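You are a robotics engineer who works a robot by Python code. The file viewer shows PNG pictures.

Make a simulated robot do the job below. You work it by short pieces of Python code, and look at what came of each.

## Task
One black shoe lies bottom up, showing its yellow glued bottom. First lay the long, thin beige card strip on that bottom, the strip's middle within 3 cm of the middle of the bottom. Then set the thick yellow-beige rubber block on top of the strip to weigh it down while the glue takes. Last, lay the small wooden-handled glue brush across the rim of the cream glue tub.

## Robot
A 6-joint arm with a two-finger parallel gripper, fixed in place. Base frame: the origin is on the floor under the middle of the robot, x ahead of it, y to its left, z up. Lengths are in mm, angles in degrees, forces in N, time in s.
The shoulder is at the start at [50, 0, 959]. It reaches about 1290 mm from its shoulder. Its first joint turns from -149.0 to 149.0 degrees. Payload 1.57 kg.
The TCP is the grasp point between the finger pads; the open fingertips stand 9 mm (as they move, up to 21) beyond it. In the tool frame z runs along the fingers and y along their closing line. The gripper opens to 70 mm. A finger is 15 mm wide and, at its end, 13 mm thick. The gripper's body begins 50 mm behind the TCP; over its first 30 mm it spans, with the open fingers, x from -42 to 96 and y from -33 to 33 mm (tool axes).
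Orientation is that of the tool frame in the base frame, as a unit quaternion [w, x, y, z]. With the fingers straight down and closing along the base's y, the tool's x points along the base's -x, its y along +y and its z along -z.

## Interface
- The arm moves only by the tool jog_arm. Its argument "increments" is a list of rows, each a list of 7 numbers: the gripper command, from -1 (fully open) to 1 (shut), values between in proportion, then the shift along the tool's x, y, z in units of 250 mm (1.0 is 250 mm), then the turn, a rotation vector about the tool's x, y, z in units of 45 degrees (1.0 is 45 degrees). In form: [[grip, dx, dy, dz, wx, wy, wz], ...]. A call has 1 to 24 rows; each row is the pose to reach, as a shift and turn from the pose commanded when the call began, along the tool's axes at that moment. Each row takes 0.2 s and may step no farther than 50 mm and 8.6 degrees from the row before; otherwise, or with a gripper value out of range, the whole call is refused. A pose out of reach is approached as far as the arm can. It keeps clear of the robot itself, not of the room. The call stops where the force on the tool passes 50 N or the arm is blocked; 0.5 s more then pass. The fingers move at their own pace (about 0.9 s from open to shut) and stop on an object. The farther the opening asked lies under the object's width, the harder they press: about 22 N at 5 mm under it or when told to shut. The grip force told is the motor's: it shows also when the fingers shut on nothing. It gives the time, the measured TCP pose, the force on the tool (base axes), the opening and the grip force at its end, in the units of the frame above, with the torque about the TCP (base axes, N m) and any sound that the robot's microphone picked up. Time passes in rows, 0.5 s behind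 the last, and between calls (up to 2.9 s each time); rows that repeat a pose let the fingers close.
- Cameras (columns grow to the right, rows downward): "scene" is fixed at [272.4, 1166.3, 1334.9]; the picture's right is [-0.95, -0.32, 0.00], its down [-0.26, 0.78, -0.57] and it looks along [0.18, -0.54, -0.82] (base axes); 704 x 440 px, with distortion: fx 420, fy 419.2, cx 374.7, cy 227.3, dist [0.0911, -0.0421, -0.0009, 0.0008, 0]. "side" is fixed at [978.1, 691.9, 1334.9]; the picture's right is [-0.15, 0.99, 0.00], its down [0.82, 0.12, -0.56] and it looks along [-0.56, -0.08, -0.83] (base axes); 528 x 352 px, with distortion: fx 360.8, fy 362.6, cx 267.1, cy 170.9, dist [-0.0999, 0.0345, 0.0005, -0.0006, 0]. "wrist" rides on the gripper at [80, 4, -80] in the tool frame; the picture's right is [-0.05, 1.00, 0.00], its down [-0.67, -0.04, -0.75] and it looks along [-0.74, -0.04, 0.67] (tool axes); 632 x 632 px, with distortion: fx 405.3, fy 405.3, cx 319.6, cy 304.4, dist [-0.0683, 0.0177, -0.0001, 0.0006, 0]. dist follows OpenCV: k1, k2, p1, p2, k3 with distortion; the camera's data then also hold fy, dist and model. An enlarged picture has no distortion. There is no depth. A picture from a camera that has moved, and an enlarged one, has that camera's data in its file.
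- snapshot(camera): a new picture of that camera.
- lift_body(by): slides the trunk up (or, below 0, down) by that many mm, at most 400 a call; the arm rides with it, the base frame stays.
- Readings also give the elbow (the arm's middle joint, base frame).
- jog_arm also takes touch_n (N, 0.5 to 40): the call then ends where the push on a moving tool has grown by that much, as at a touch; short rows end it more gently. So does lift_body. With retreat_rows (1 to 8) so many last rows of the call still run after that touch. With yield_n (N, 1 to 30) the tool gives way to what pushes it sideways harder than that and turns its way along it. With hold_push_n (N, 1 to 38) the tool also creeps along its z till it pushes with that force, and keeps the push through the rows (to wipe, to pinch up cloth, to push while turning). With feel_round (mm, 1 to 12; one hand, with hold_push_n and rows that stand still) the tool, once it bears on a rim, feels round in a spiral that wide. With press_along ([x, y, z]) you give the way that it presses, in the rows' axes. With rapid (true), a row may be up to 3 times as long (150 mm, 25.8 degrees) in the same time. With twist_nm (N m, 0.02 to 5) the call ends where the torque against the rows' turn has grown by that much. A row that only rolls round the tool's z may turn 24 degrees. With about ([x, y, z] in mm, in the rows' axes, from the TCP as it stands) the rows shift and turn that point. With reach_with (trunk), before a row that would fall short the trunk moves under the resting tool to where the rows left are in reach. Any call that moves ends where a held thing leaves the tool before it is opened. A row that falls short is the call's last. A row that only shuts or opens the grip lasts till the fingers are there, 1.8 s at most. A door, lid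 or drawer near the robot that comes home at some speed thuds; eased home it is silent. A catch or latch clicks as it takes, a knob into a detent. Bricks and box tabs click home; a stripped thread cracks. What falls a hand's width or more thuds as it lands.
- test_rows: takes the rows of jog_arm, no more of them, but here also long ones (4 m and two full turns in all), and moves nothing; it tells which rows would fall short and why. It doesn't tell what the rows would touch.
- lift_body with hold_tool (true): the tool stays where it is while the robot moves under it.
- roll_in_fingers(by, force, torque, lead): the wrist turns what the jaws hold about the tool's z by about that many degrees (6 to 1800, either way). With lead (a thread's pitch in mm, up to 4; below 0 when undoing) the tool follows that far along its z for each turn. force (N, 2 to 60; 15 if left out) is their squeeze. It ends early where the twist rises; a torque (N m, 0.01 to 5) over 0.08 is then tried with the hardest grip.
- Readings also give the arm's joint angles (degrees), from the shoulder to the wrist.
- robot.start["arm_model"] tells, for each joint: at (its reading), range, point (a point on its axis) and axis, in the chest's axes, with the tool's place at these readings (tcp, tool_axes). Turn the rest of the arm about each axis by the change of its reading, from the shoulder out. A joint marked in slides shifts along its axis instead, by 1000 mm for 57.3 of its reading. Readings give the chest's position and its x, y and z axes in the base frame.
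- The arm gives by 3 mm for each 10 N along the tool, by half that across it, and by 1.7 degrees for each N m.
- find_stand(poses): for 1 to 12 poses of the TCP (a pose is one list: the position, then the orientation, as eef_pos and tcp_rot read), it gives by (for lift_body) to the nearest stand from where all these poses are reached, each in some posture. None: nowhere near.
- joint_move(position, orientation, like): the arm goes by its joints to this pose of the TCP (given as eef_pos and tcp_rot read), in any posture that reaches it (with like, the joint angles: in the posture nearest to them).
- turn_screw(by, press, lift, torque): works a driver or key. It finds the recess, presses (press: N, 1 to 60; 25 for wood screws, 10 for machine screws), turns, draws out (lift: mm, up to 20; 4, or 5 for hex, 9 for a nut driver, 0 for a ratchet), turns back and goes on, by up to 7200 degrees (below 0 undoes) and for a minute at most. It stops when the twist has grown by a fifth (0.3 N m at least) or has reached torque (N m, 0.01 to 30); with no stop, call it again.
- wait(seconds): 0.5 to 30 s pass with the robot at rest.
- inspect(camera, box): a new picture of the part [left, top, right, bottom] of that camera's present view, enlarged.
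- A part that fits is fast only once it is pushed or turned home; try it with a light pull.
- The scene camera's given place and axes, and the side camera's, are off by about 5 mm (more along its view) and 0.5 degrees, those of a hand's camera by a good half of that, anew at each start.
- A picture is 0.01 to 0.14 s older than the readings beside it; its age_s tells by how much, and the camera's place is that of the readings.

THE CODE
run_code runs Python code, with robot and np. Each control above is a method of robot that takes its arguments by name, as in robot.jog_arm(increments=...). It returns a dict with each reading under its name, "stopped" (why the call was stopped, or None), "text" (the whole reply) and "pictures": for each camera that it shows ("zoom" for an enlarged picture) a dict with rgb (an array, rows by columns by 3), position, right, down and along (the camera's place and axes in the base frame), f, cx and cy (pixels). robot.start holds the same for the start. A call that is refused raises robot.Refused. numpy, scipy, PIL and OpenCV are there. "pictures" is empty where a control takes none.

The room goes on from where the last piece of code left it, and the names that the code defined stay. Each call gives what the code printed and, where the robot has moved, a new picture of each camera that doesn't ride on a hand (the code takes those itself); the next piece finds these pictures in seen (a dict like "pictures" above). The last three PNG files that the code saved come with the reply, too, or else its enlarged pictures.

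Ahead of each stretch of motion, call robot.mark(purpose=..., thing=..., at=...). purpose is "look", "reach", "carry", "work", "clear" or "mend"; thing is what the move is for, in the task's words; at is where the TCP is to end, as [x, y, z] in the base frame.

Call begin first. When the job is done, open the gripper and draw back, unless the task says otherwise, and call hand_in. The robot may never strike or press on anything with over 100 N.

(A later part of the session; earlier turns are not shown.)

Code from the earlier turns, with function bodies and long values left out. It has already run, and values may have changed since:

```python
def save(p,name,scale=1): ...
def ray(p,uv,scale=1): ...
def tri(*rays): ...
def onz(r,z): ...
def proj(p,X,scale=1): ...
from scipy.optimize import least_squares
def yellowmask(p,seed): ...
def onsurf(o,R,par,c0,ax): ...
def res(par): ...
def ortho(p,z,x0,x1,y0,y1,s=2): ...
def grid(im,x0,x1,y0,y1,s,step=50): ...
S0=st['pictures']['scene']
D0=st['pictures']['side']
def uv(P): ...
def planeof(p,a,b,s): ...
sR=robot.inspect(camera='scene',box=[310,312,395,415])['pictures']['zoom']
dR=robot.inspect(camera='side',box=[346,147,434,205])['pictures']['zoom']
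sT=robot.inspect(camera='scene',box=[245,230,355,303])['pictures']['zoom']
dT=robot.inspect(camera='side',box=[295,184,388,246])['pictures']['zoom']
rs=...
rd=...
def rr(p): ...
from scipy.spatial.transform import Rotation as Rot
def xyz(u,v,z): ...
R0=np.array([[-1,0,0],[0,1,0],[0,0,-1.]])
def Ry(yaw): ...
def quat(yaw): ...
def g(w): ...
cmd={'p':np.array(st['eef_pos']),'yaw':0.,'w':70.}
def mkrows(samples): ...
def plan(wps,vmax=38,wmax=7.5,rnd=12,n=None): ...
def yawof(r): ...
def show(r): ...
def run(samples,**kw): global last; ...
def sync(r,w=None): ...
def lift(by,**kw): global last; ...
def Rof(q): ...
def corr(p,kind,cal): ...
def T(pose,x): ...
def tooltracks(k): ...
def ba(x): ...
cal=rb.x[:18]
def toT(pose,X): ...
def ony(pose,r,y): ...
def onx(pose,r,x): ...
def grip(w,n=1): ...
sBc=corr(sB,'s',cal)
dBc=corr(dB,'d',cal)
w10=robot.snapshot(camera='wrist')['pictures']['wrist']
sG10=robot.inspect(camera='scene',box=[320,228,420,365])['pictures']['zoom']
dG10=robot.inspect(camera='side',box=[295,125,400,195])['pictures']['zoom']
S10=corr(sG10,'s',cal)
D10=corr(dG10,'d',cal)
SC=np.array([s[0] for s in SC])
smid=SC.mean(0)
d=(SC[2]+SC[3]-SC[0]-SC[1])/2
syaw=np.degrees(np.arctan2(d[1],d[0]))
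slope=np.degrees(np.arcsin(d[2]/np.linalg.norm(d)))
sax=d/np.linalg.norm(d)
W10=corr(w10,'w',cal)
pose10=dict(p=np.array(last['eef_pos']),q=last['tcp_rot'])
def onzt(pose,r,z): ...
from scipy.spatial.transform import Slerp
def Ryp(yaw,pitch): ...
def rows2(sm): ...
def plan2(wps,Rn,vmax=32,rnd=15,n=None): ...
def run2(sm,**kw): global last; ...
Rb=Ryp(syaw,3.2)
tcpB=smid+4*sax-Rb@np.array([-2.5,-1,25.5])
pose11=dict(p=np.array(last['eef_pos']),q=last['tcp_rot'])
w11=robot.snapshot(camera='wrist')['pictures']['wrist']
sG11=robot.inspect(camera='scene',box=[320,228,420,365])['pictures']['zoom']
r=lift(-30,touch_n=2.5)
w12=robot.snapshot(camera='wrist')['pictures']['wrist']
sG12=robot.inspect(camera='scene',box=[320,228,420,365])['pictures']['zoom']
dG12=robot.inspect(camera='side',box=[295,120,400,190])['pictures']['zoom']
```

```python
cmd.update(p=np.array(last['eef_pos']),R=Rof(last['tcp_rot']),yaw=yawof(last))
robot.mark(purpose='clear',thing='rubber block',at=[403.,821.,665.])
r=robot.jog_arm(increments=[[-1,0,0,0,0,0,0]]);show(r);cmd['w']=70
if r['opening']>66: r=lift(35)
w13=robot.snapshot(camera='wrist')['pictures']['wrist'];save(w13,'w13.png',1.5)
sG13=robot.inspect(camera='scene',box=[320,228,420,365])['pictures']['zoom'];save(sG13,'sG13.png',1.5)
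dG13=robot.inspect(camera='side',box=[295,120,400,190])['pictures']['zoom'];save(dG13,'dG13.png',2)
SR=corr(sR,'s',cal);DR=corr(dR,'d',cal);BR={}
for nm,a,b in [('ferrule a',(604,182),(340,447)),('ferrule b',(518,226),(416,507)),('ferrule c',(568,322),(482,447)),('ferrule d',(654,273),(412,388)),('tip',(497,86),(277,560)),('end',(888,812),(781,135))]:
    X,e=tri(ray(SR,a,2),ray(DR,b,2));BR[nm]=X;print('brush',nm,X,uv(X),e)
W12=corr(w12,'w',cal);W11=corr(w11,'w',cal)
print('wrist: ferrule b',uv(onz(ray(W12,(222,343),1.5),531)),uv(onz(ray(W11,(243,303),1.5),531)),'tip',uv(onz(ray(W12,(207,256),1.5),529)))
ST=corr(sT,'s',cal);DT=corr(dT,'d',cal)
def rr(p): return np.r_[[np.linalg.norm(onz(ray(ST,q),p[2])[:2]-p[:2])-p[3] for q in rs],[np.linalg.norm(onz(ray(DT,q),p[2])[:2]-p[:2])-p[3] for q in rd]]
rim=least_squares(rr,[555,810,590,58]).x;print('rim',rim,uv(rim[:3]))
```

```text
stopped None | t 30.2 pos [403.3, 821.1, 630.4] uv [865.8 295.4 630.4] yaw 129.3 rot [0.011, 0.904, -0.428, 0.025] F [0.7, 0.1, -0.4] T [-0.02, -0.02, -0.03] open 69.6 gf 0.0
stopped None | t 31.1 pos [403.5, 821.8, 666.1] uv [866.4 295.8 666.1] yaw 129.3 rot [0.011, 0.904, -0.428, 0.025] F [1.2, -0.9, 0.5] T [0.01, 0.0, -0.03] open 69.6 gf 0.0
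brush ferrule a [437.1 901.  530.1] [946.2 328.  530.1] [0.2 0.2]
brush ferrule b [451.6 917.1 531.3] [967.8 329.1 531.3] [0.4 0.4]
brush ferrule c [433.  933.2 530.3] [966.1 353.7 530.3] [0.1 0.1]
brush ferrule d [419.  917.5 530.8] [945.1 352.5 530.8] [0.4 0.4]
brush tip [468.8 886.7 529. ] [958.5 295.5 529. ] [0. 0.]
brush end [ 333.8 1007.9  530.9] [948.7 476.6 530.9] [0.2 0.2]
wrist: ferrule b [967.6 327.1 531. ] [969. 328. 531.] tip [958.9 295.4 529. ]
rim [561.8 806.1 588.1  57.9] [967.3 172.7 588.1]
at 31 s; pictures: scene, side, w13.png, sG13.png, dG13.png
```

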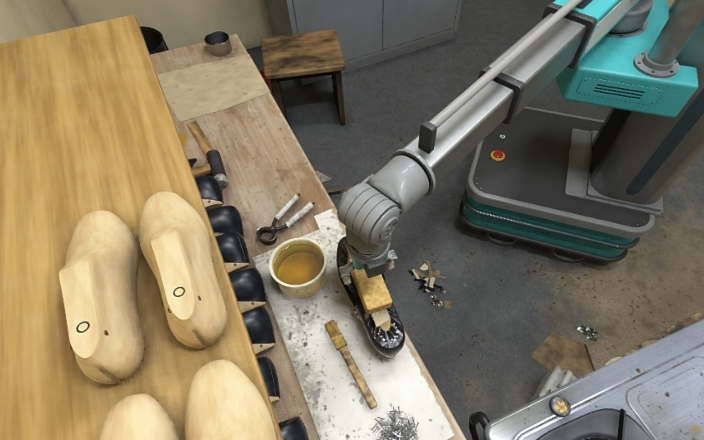

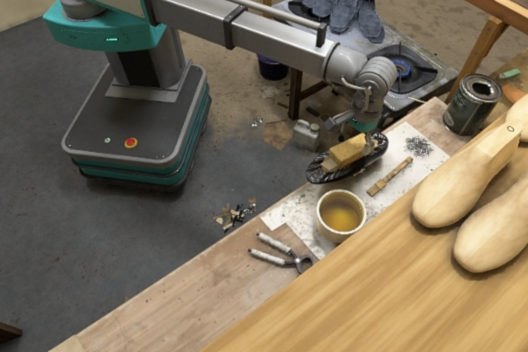

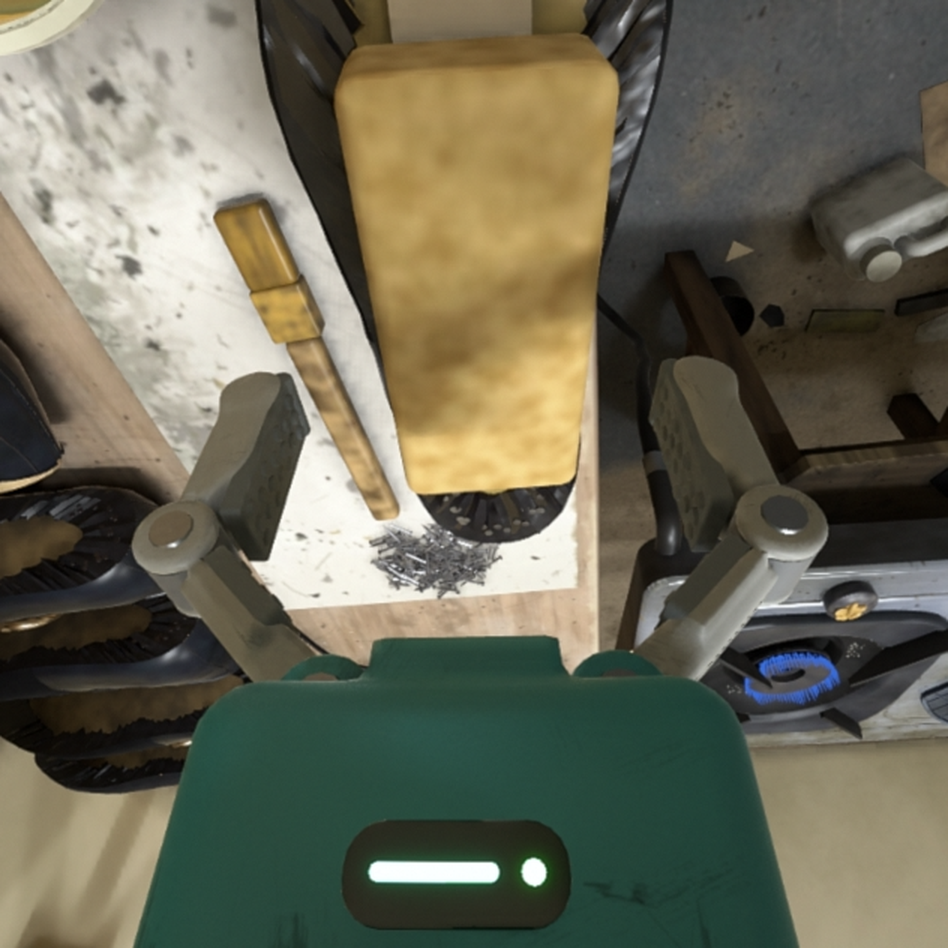

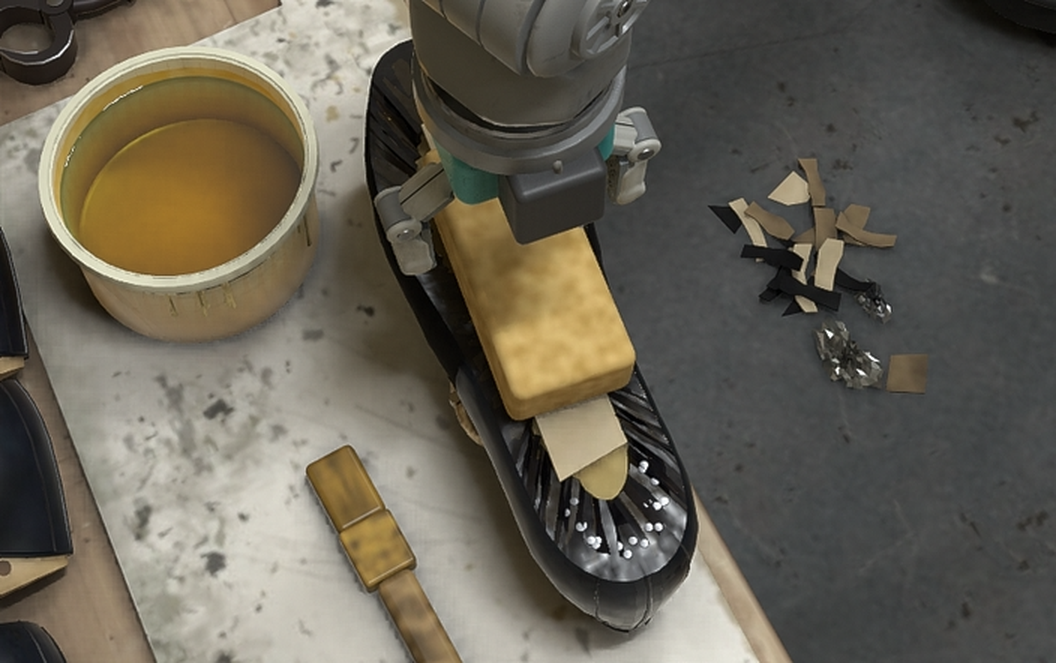

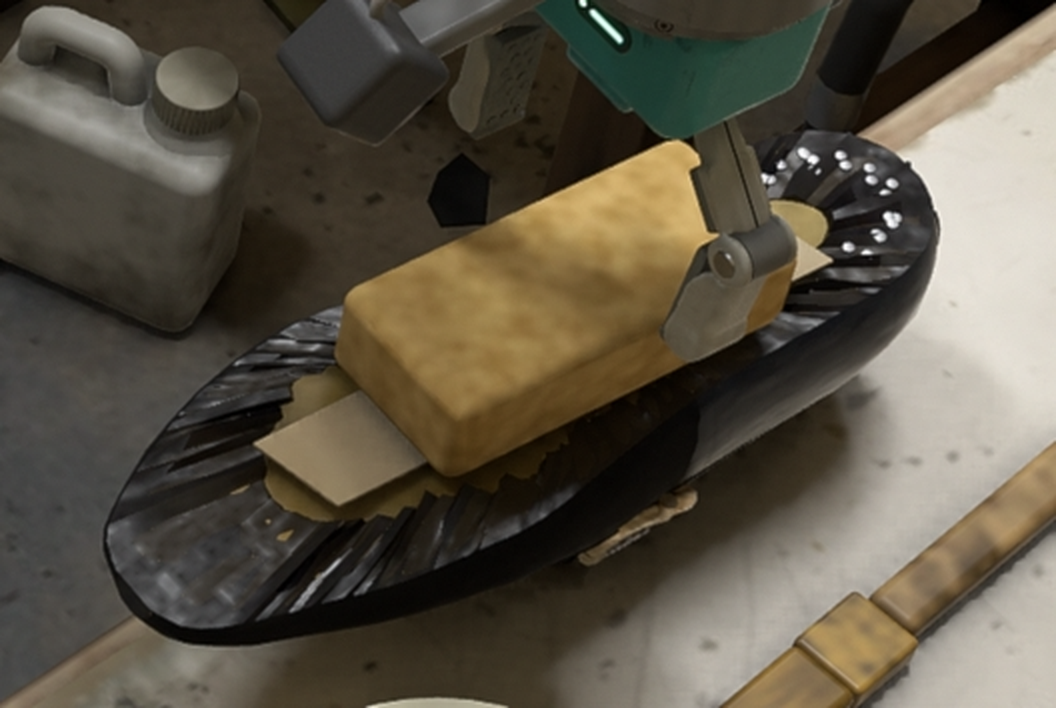

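```python
d=BR['end']-BR['tip'];bryaw=np.degrees(np.arctan2(d[1],d[0]));brax=d/np.linalg.norm(d)
gp=BR['tip']+brax*88;print(uv(gp),bryaw)
robot.mark(purpose='reach',thing='glue brush',at=[float(gp[0]),float(gp[1]),544.])
z=cmd['p'][2]-.3
tg=np.r_[gp[:2],z]
r=run2(plan2([(cmd['p']+(tg-cmd['p'])*.35,70),(tg,38)],Ryp(bryaw,0),vmax=30,rnd=5))
pose14=dict(p=np.array(last['eef_pos']),q=last['tcp_rot'])
w14=robot.snapshot(camera='wrist')['pictures']['wrist'];save(w14,'w14.png',2)
```

```text
[953.8 383.4 529.9] 138.07543472286477
stopped None | t 32.9 pos [403.6, 946.0, 665.2] uv [954.3 383.5 665.2] yaw 137.8 rot [0.002, 0.933, -0.36, 0.0] F [0.6, -0.1, 0.3] T [0.02, -0.03, -0.03] open 38.1 gf 0.1
at 33 s; pictures: scene, side, w14.png
```

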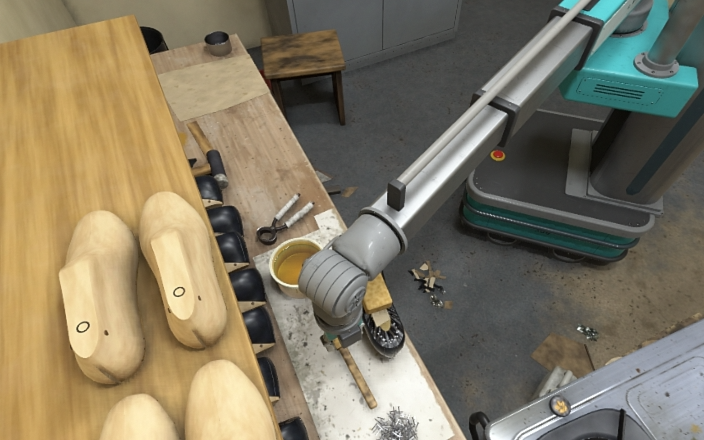

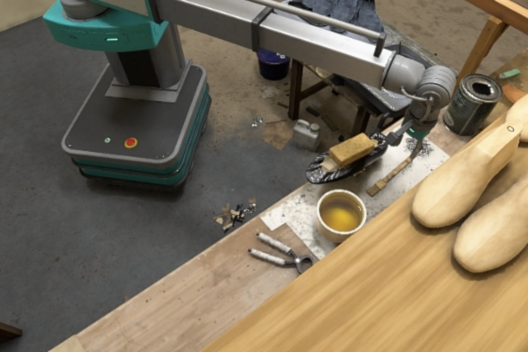

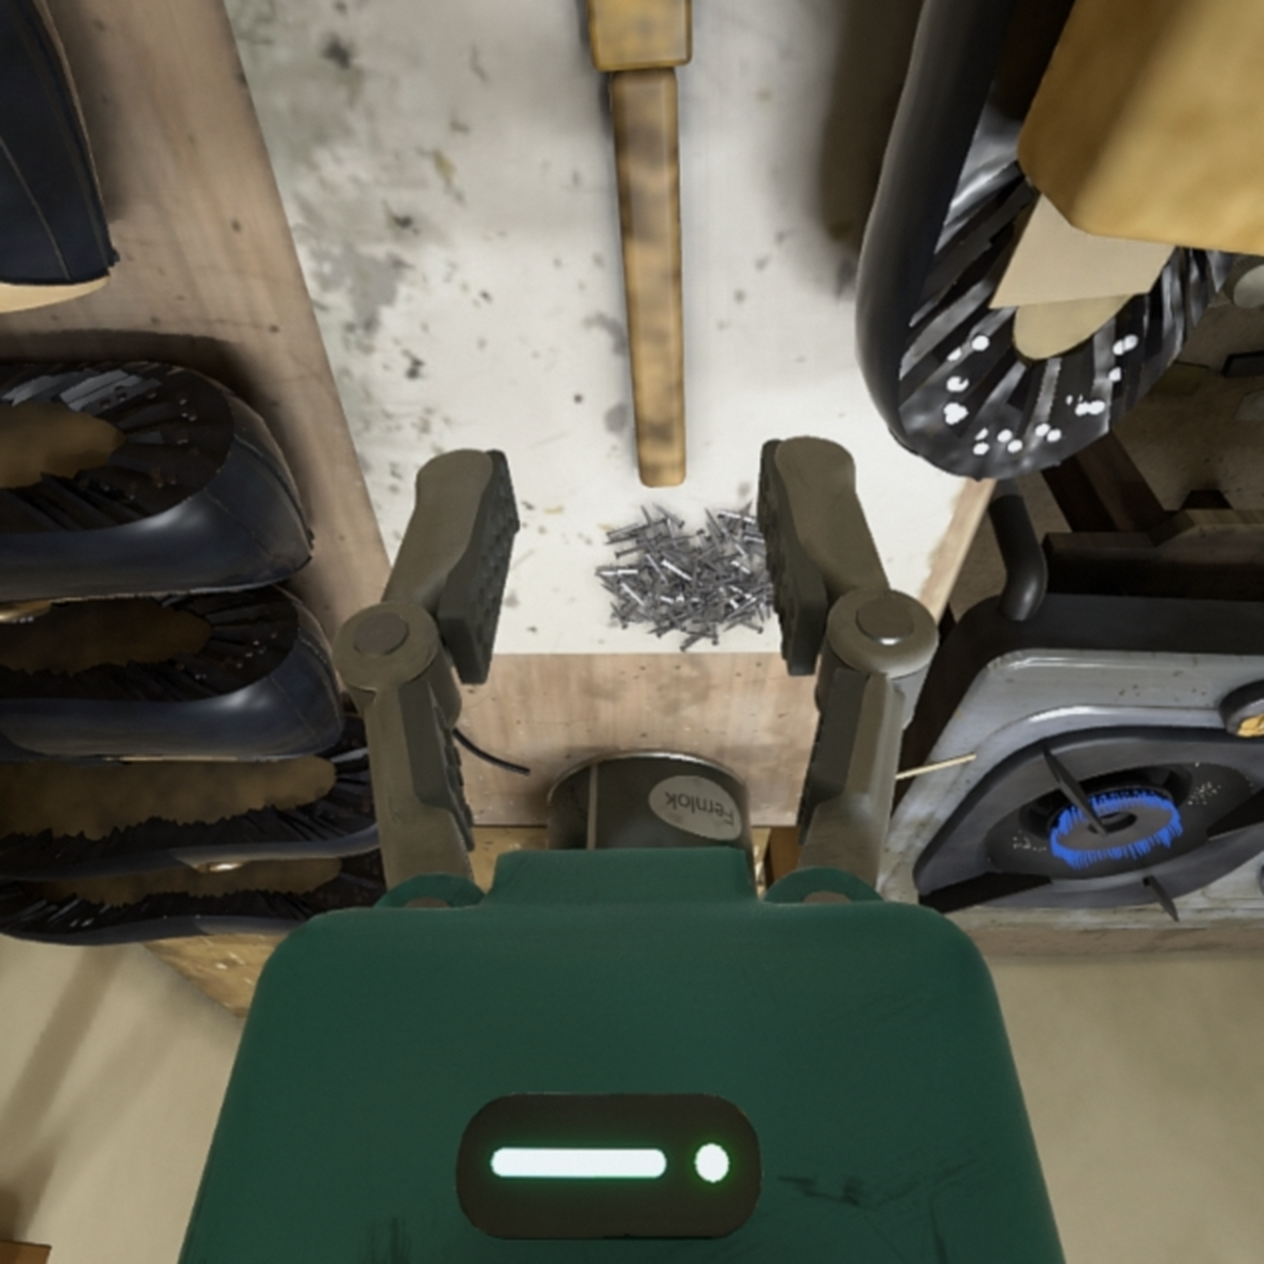

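```python
W14=corr(w14,'w',cal)
print('spot',tri(ray(SR,(713,758),2),ray(DR,(780,290),2),ray(W14,(578,398),2)))
print('ferrule c',tri(ray(SR,(568,322),2),ray(DR,(482,447),2),ray(W14,(597,68),2)))
for q in [(644,80),(653,280),(662,480)]: print(toT(pose14,onz(ray(W14,q,2),529)))
print('stove corner',tri(ray(S0,(975,852),2),ray(D0,(985,282),2.5)))
print('buckle',uv(tri(ray(sBc,(603,512),2),ray(dBc,(582,512),2))[0]),uv(tri(ray(sBc,(638,590),2),ray(dBc,(695,445),2))[0]))
print('shoe side',[uv(onz(ray(W14,q,2),z)) for q in [(856,320),(922,10)] for z in (560,590)])
```

```text
spot (array([ 373.1, 1007.4,  521.1]), array([0.4, 0.6, 0.9]))
ferrule c (array([433.4, 933.2, 530.4]), array([0.3, 0.4, 0.6]))
[ 27.4  -0.9 136.2]
[-21.6  -0.7 136.2]
[-91.6  -0.4 136.1]
stove corner (array([132.3, 970.4, 506.6]), array([5.3, 5.3]))
buckle [899.1 294.4 540.3] [903.7 327.1 550.8]
shoe side [array([904.3, 400.1, 560. ]), array([912.8, 384.1, 590. ]), array([903.4, 335.9, 560. ]), array([912.1, 330.4, 590. ])]
at 33 s; pictures: none, as the robot has not moved
```

```python
r=lift(544-last['eef_pos'][2])
pose15=dict(p=np.array(last['eef_pos']),q=last['tcp_rot'])
w15=robot.snapshot(camera='wrist')['pictures']['wrist'];save(w15,'w15.png',1.5)
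```

```text
stopped None | t 34.8 pos [404.2, 947.8, 544.2] uv [956.  384.4 544.2] yaw 137.8 rot [0.001, 0.933, -0.36, 0.0] F [0.4, 1.2, 0.2] T [0.04, 0.01, 0.0] open 38.1 gf 0.1
at 35 s; pictures: scene, side, w15.png
```

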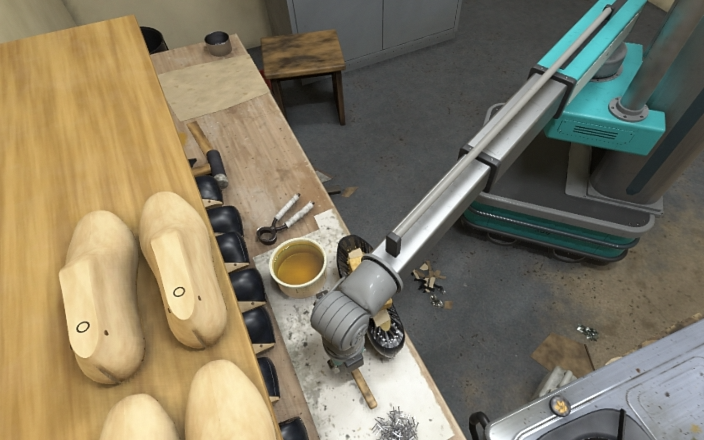

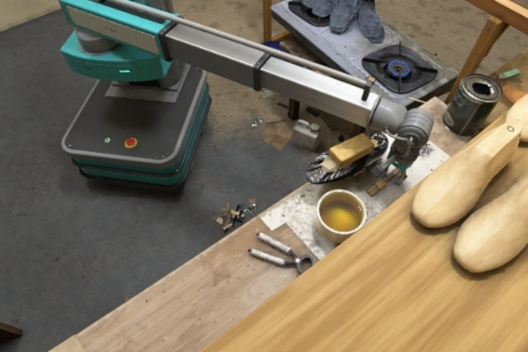

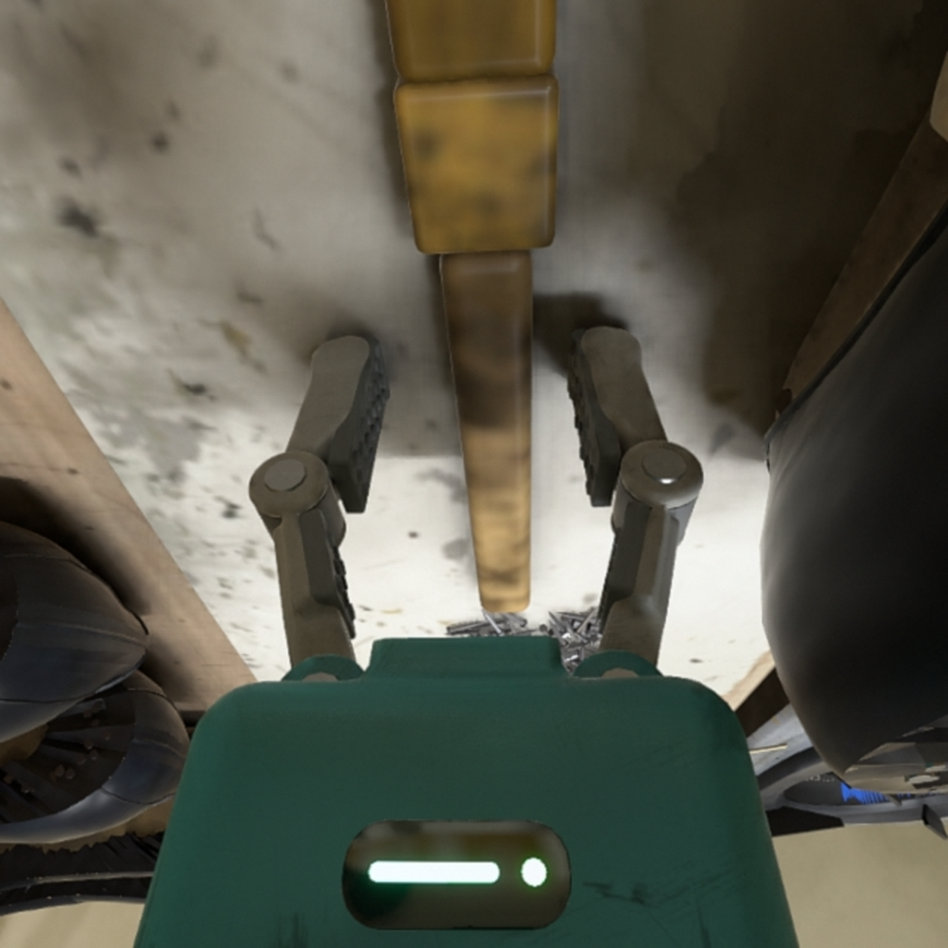

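```python
r=robot.jog_arm(increments=[[g(7),0,0,0,0,0,0]]);show(r);cmd['w']=7;last=r
print([l for l in r['text'].split('\n') if 'mean' in l])
zgrip=r['eef_pos'][2]
if 11<r['opening']<20 and r['gripper_force']>10:
    robot.mark(purpose='carry',thing='glue brush',at=[float(rim[0]),float(rim[1]),611.])
    r=lift(633-r['eef_pos'][2])
pose16=dict(p=np.array(last['eef_pos']),q=last['tcp_rot'])
w16=robot.snapshot(camera='wrist')['pictures']['wrist'];save(w16,'w16.png',1.5)
dG16=robot.inspect(camera='side',box=[340,120,460,200])['pictures']['zoom'];save(dG16,'dG16.png',2)
```

```text
stopped None | t 35.8 pos [404.3, 946.2, 544.2] uv [954.9 383.2 544.2] yaw 138.3 rot [0.0, 0.934, -0.356, 0.0] F [1.4, -0.2, 10.0] T [0.01, -0.02, 0.0] open 16.1 gf 19.1
['mean force: [0.41, 0.12, 5.0]']
stopped None | t 37.4 pos [404.0, 948.3, 631.3] uv [956.2 384.9 631.3] yaw 138.3 rot [0.001, 0.934, -0.356, -0.001] F [-0.3, 0.2, 0.2] T [0.06, -0.02, -0.01] open 16.1 gf 19.5
at 37 s; pictures: scene, side, w16.png, dG16.png
```

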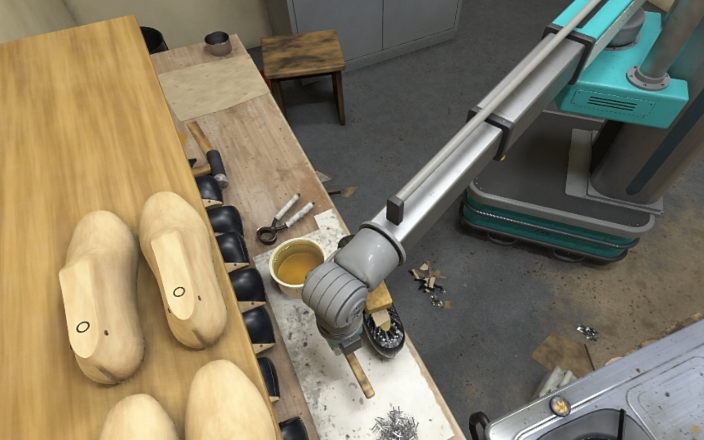

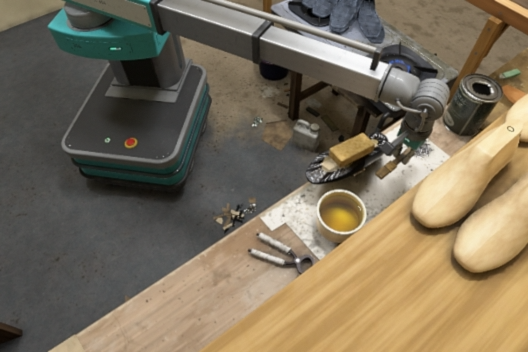

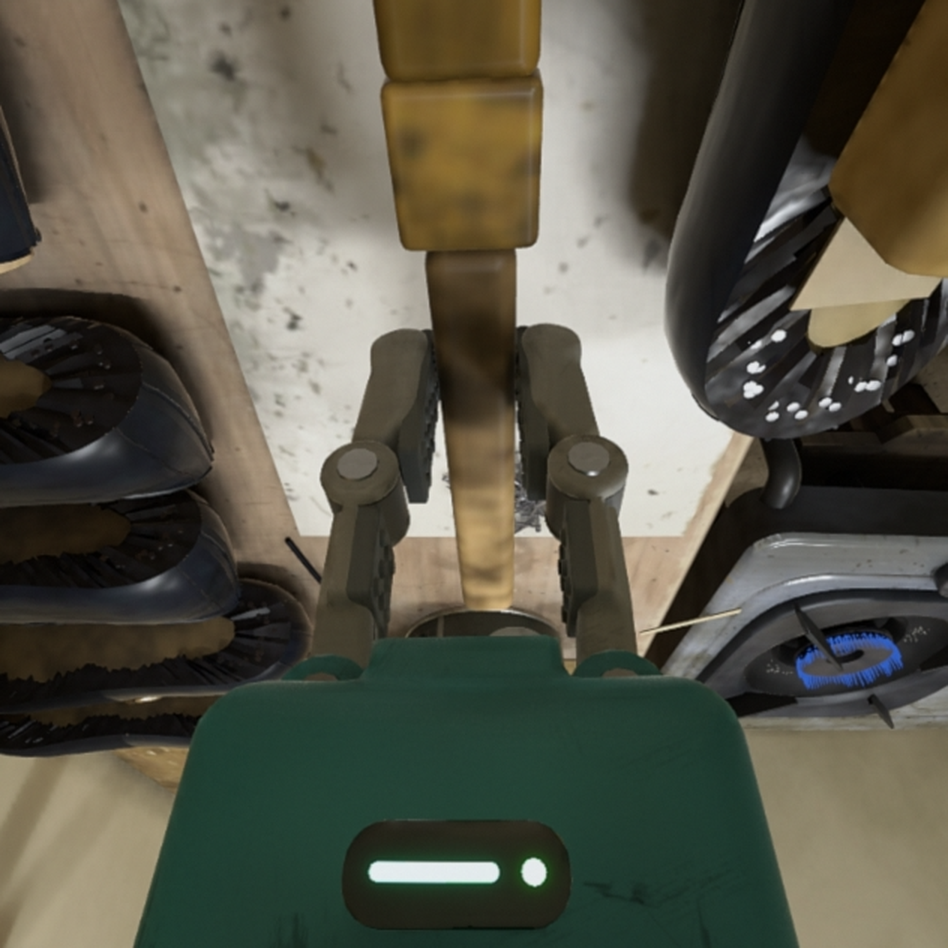

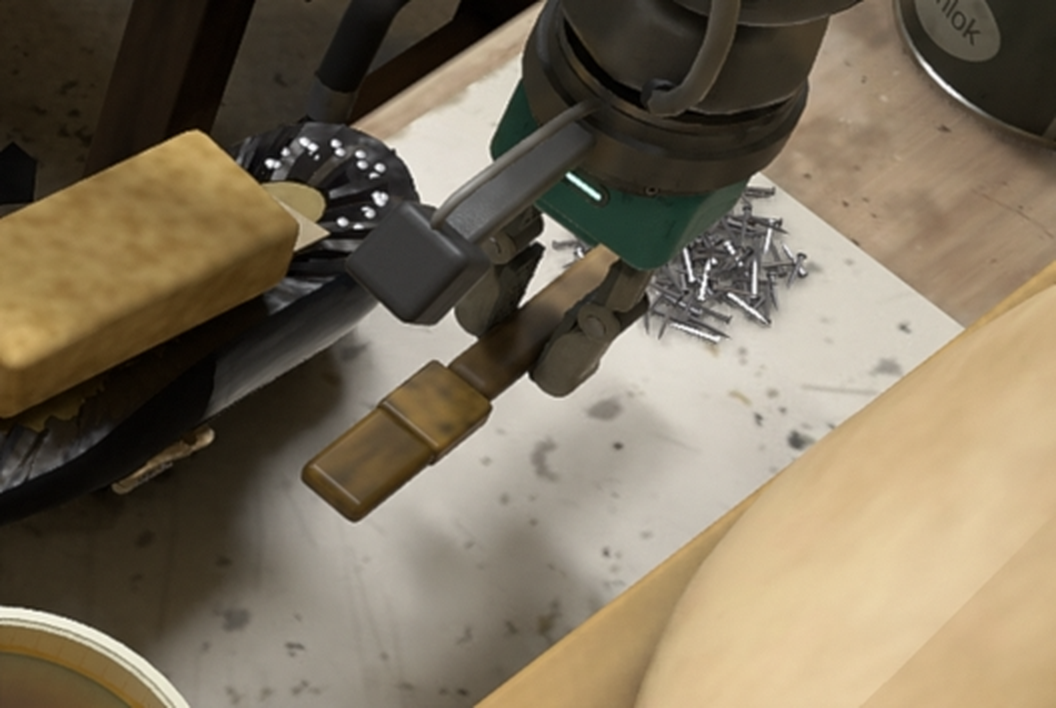

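```python
tg=np.r_[rim[:2]-7*brax[:2],cmd['p'][2]+.5]
robot.mark(purpose='carry',thing='glue brush',at=[float(tg[0]),float(tg[1]),611.])
r=run2(plan2([(tg,7)],Ryp(bryaw,0),vmax=32))
pose17=dict(p=np.array(last['eef_pos']),q=last['tcp_rot'])
print('rim centre in tool',toT(pose17,rim[:3]))
w17=robot.snapshot(camera='wrist')['pictures']['wrist'];save(w17,'w17.png',1.5)
sG17=robot.inspect(camera='scene',box=[235,215,375,320])['pictures']['zoom'];save(sG17,'sG17.png',1.5)
```

```text
stopped None | t 39.7 pos [567.5, 802.7, 631.6] uv [968.9 166.3 631.6] yaw 138.3 rot [0.001, 0.934, -0.356, -0.001] F [0.1, -0.6, 0.2] T [0.01, -0.01, 0.0] open 16.1 gf 20.4
rim centre in tool [-6.4  1.1 43.5]
at 40 s; pictures: scene, side, w17.png, sG17.png
```

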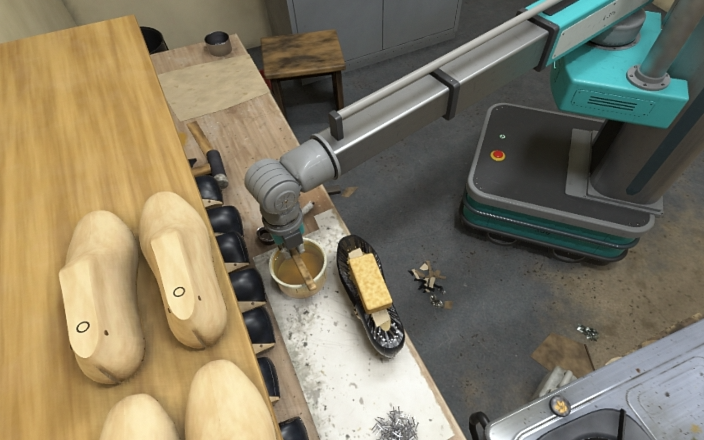

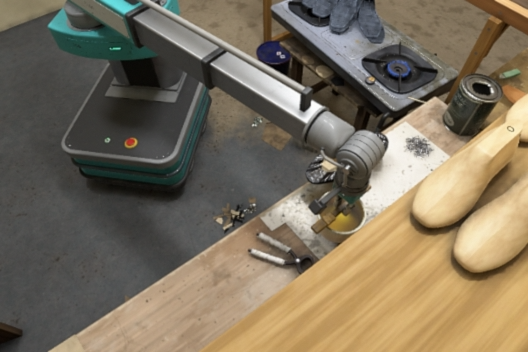

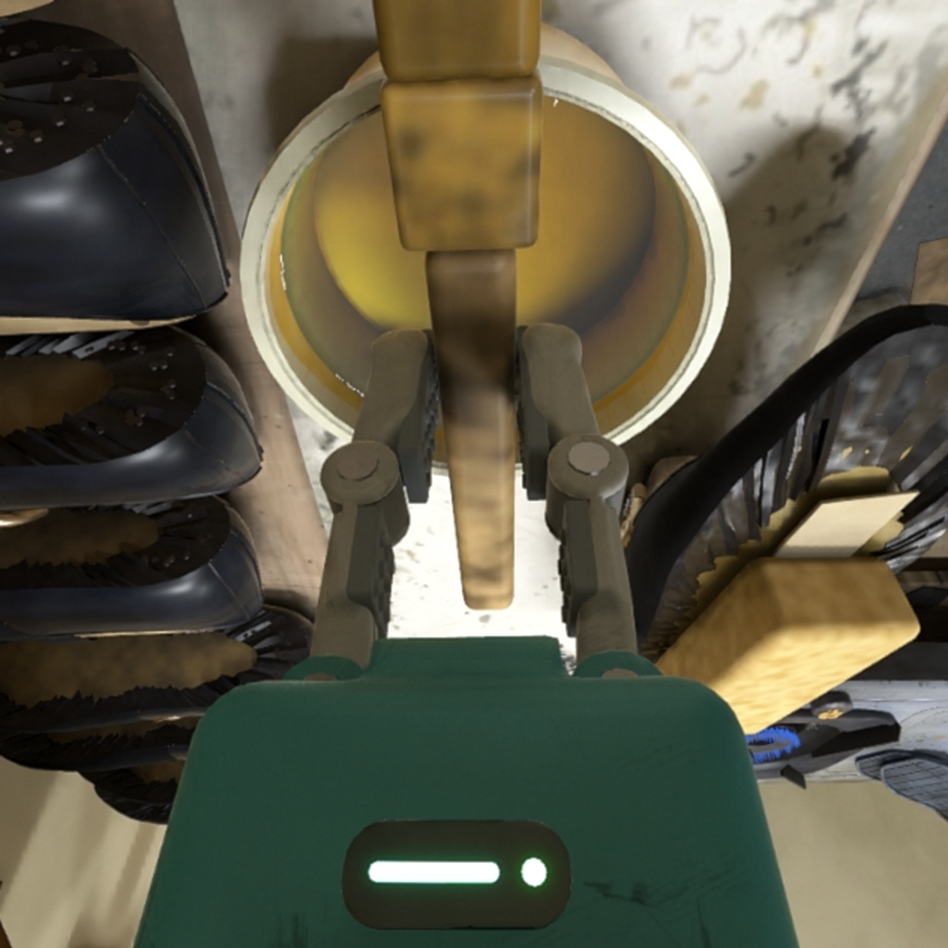

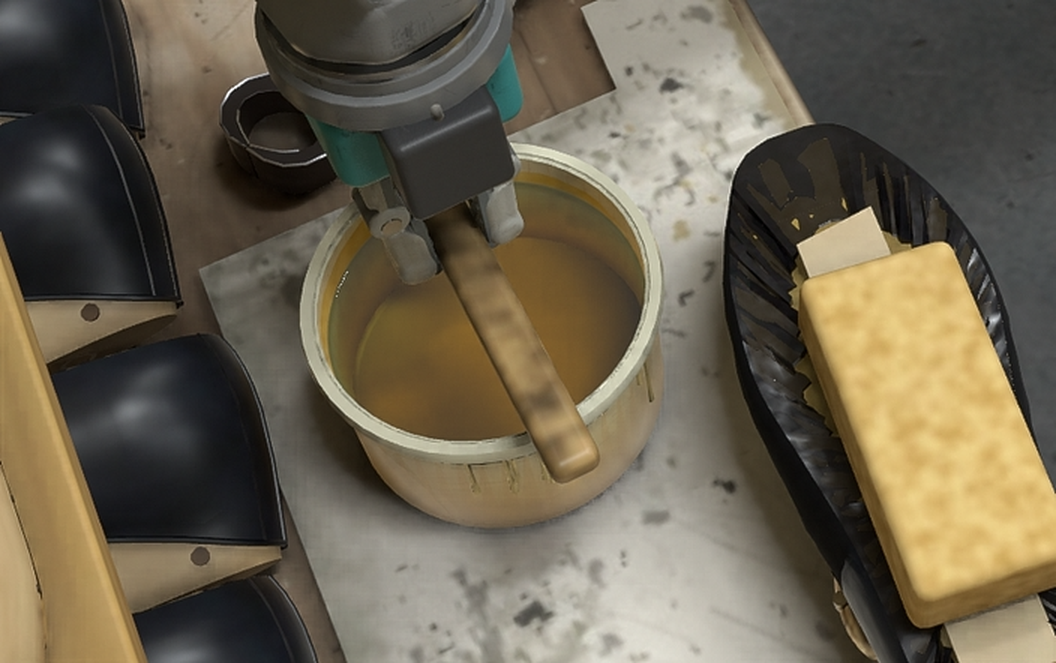

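```python
r=lift(608.5-last['eef_pos'][2],touch_n=2);print(r['text'])
w18=robot.snapshot(camera='wrist')['pictures']['wrist'];save(w18,'w18.png',1.3)
sG18=robot.inspect(camera='scene',box=[235,215,375,320])['pictures']['zoom'];save(sG18,'sG18.png',1.5)
dG18=robot.inspect(camera='side',box=[285,175,395,250])['pictures']['zoom'];save(dG18,'dG18.png',2)
```

```text
stopped the force on the tool changed by as much as was asked; the commanded pose is now the measured one | t 41.8 pos [567.3, 802.2, 610.6] uv [968.4 166.1 610.6] yaw 138.2 rot [0.001, 0.934, -0.357, -0.001] F [1.3, -0.3, 2.9] T [0.01, 0.0, 0.0] open 16.1 gf 19.6
clock: 41.8
eef_pos: [567.3, 802.2, 610.6]
tcp_rot: [0.001, 0.934, -0.357, -0.001]
contact_force: [1.3, -0.3, 2.9]
wrist_torque: [0.01, 0.0, 0.0]
opening: 16.1
gripper_force: 19.6
joint angles: [-57.2, 0.0, 13.6, 13.6, 0.1, -90.1, -81.1]
elbow: [514.3, 718.2, 796.8]
trunk travel left (down, up): [-292.0, 678.0]
chest position: [-0.7, 0.7, 796.6]
chest axes: [[1.0, 0.0, 0.0001], [0.0, 1.0, 0.0001], [-0.0001, -0.0001, 1.0]]
stopped: the force on the tool changed by as much as was asked; the commanded pose is now the measured one
at 42 s; pictures: scene, side, w18.png, sG18.png, dG18.png
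```

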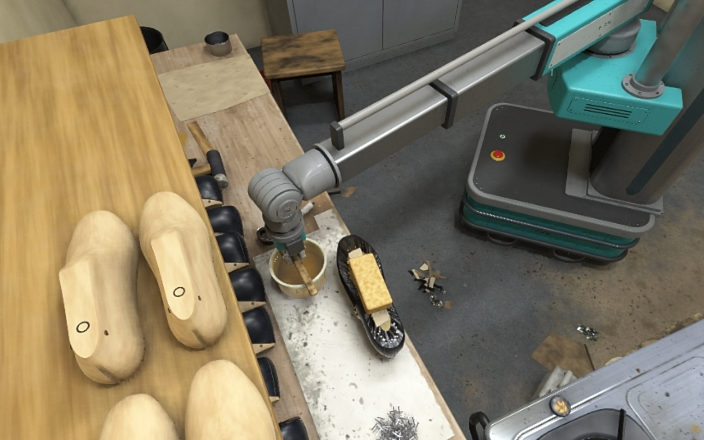

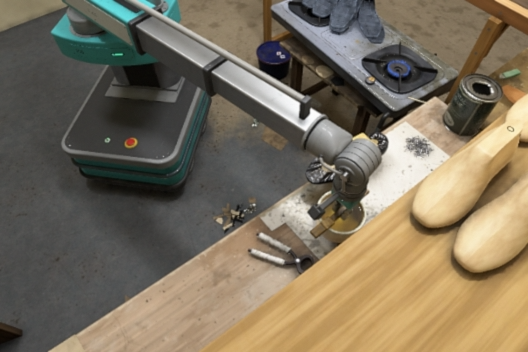

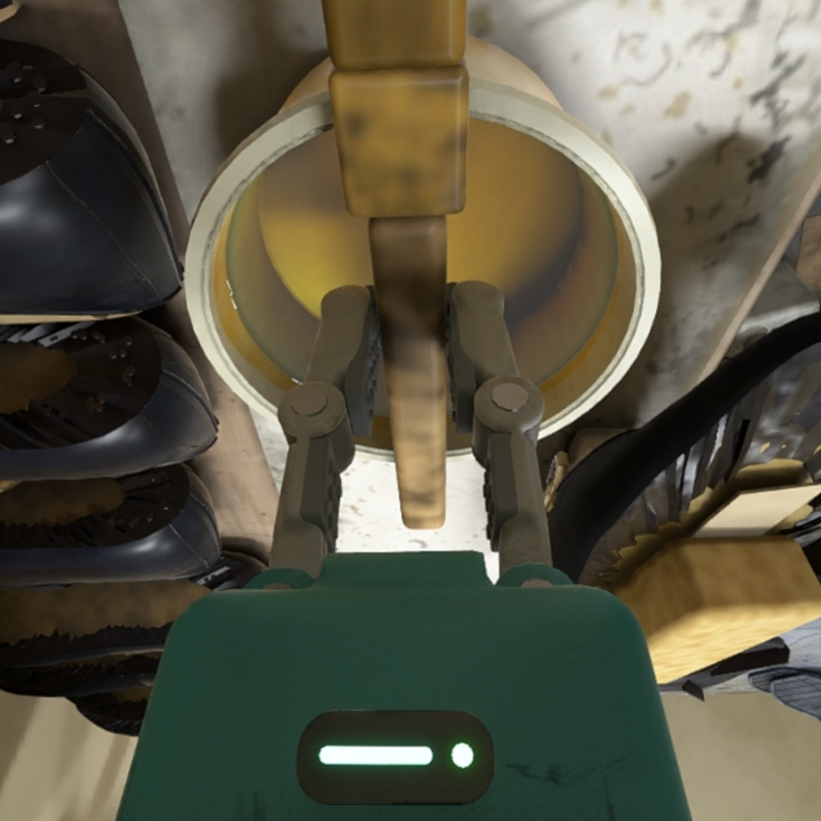

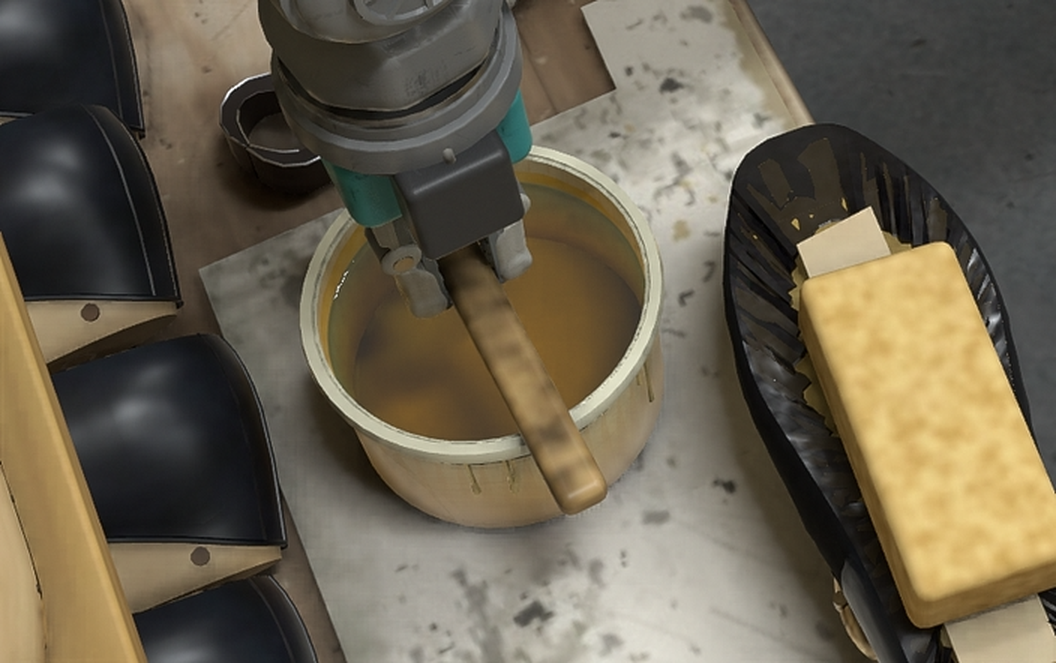

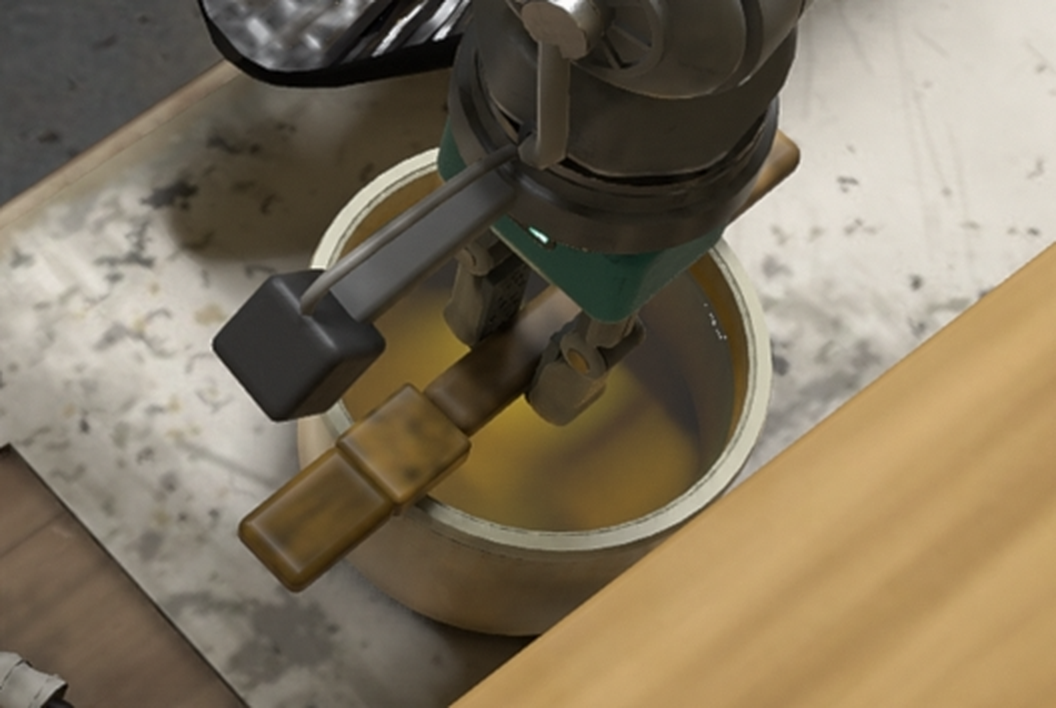

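```python
cmd.update(p=np.array(last['eef_pos']),R=Rof(last['tcp_rot']),yaw=yawof(last))
back=np.array([490.,620.])
robot.mark(purpose='clear',thing='glue brush',at=[490.,620.,710.])
r=robot.jog_arm(increments=[[-1,0,0,0,0,0,0]]);show(r);cmd['w']=70
if r['opening']>60 and not r['stopped']:
    r=lift(100)
    r=run2(plan2([(np.r_[back,cmd['p'][2]],70)],cmd['R'],vmax=40))
sF=robot.inspect(camera='scene',box=[235,215,440,365])['pictures']['zoom'];save(sF,'sF.png',2)
dF=robot.inspect(camera='side',box=[270,120,430,255])['pictures']['zoom'];save(dF,'dF.png',2.5)
```

```text
stopped None | t 43.0 pos [567.4, 802.3, 610.2] uv [968.5 166.1 610.2] yaw 138.2 rot [0.0, 0.934, -0.357, 0.0] F [0.1, 0.1, -0.2] T [-0.02, 0.0, -0.02] open 70.0 gf 0.1
stopped None | t 44.6 pos [568.5, 803.2, 710.6] uv [969.9 166.  710.6] yaw 138.2 rot [0.0, 0.934, -0.357, 0.0] F [-0.1, -0.2, -0.3] T [0.03, 0.02, -0.01] open 70.0 gf 0.0
stopped None | t 46.5 pos [493.0, 621.7, 711.6] uv [788.2  91.  711.6] yaw 138.2 rot [0.0, 0.934, -0.357, 0.0] F [-0.9, 0.1, 0.9] T [0.04, 0.0, 0.03] open 70.0 gf 0.0
at 47 s; pictures: scene, side, sF.png, dF.png
```

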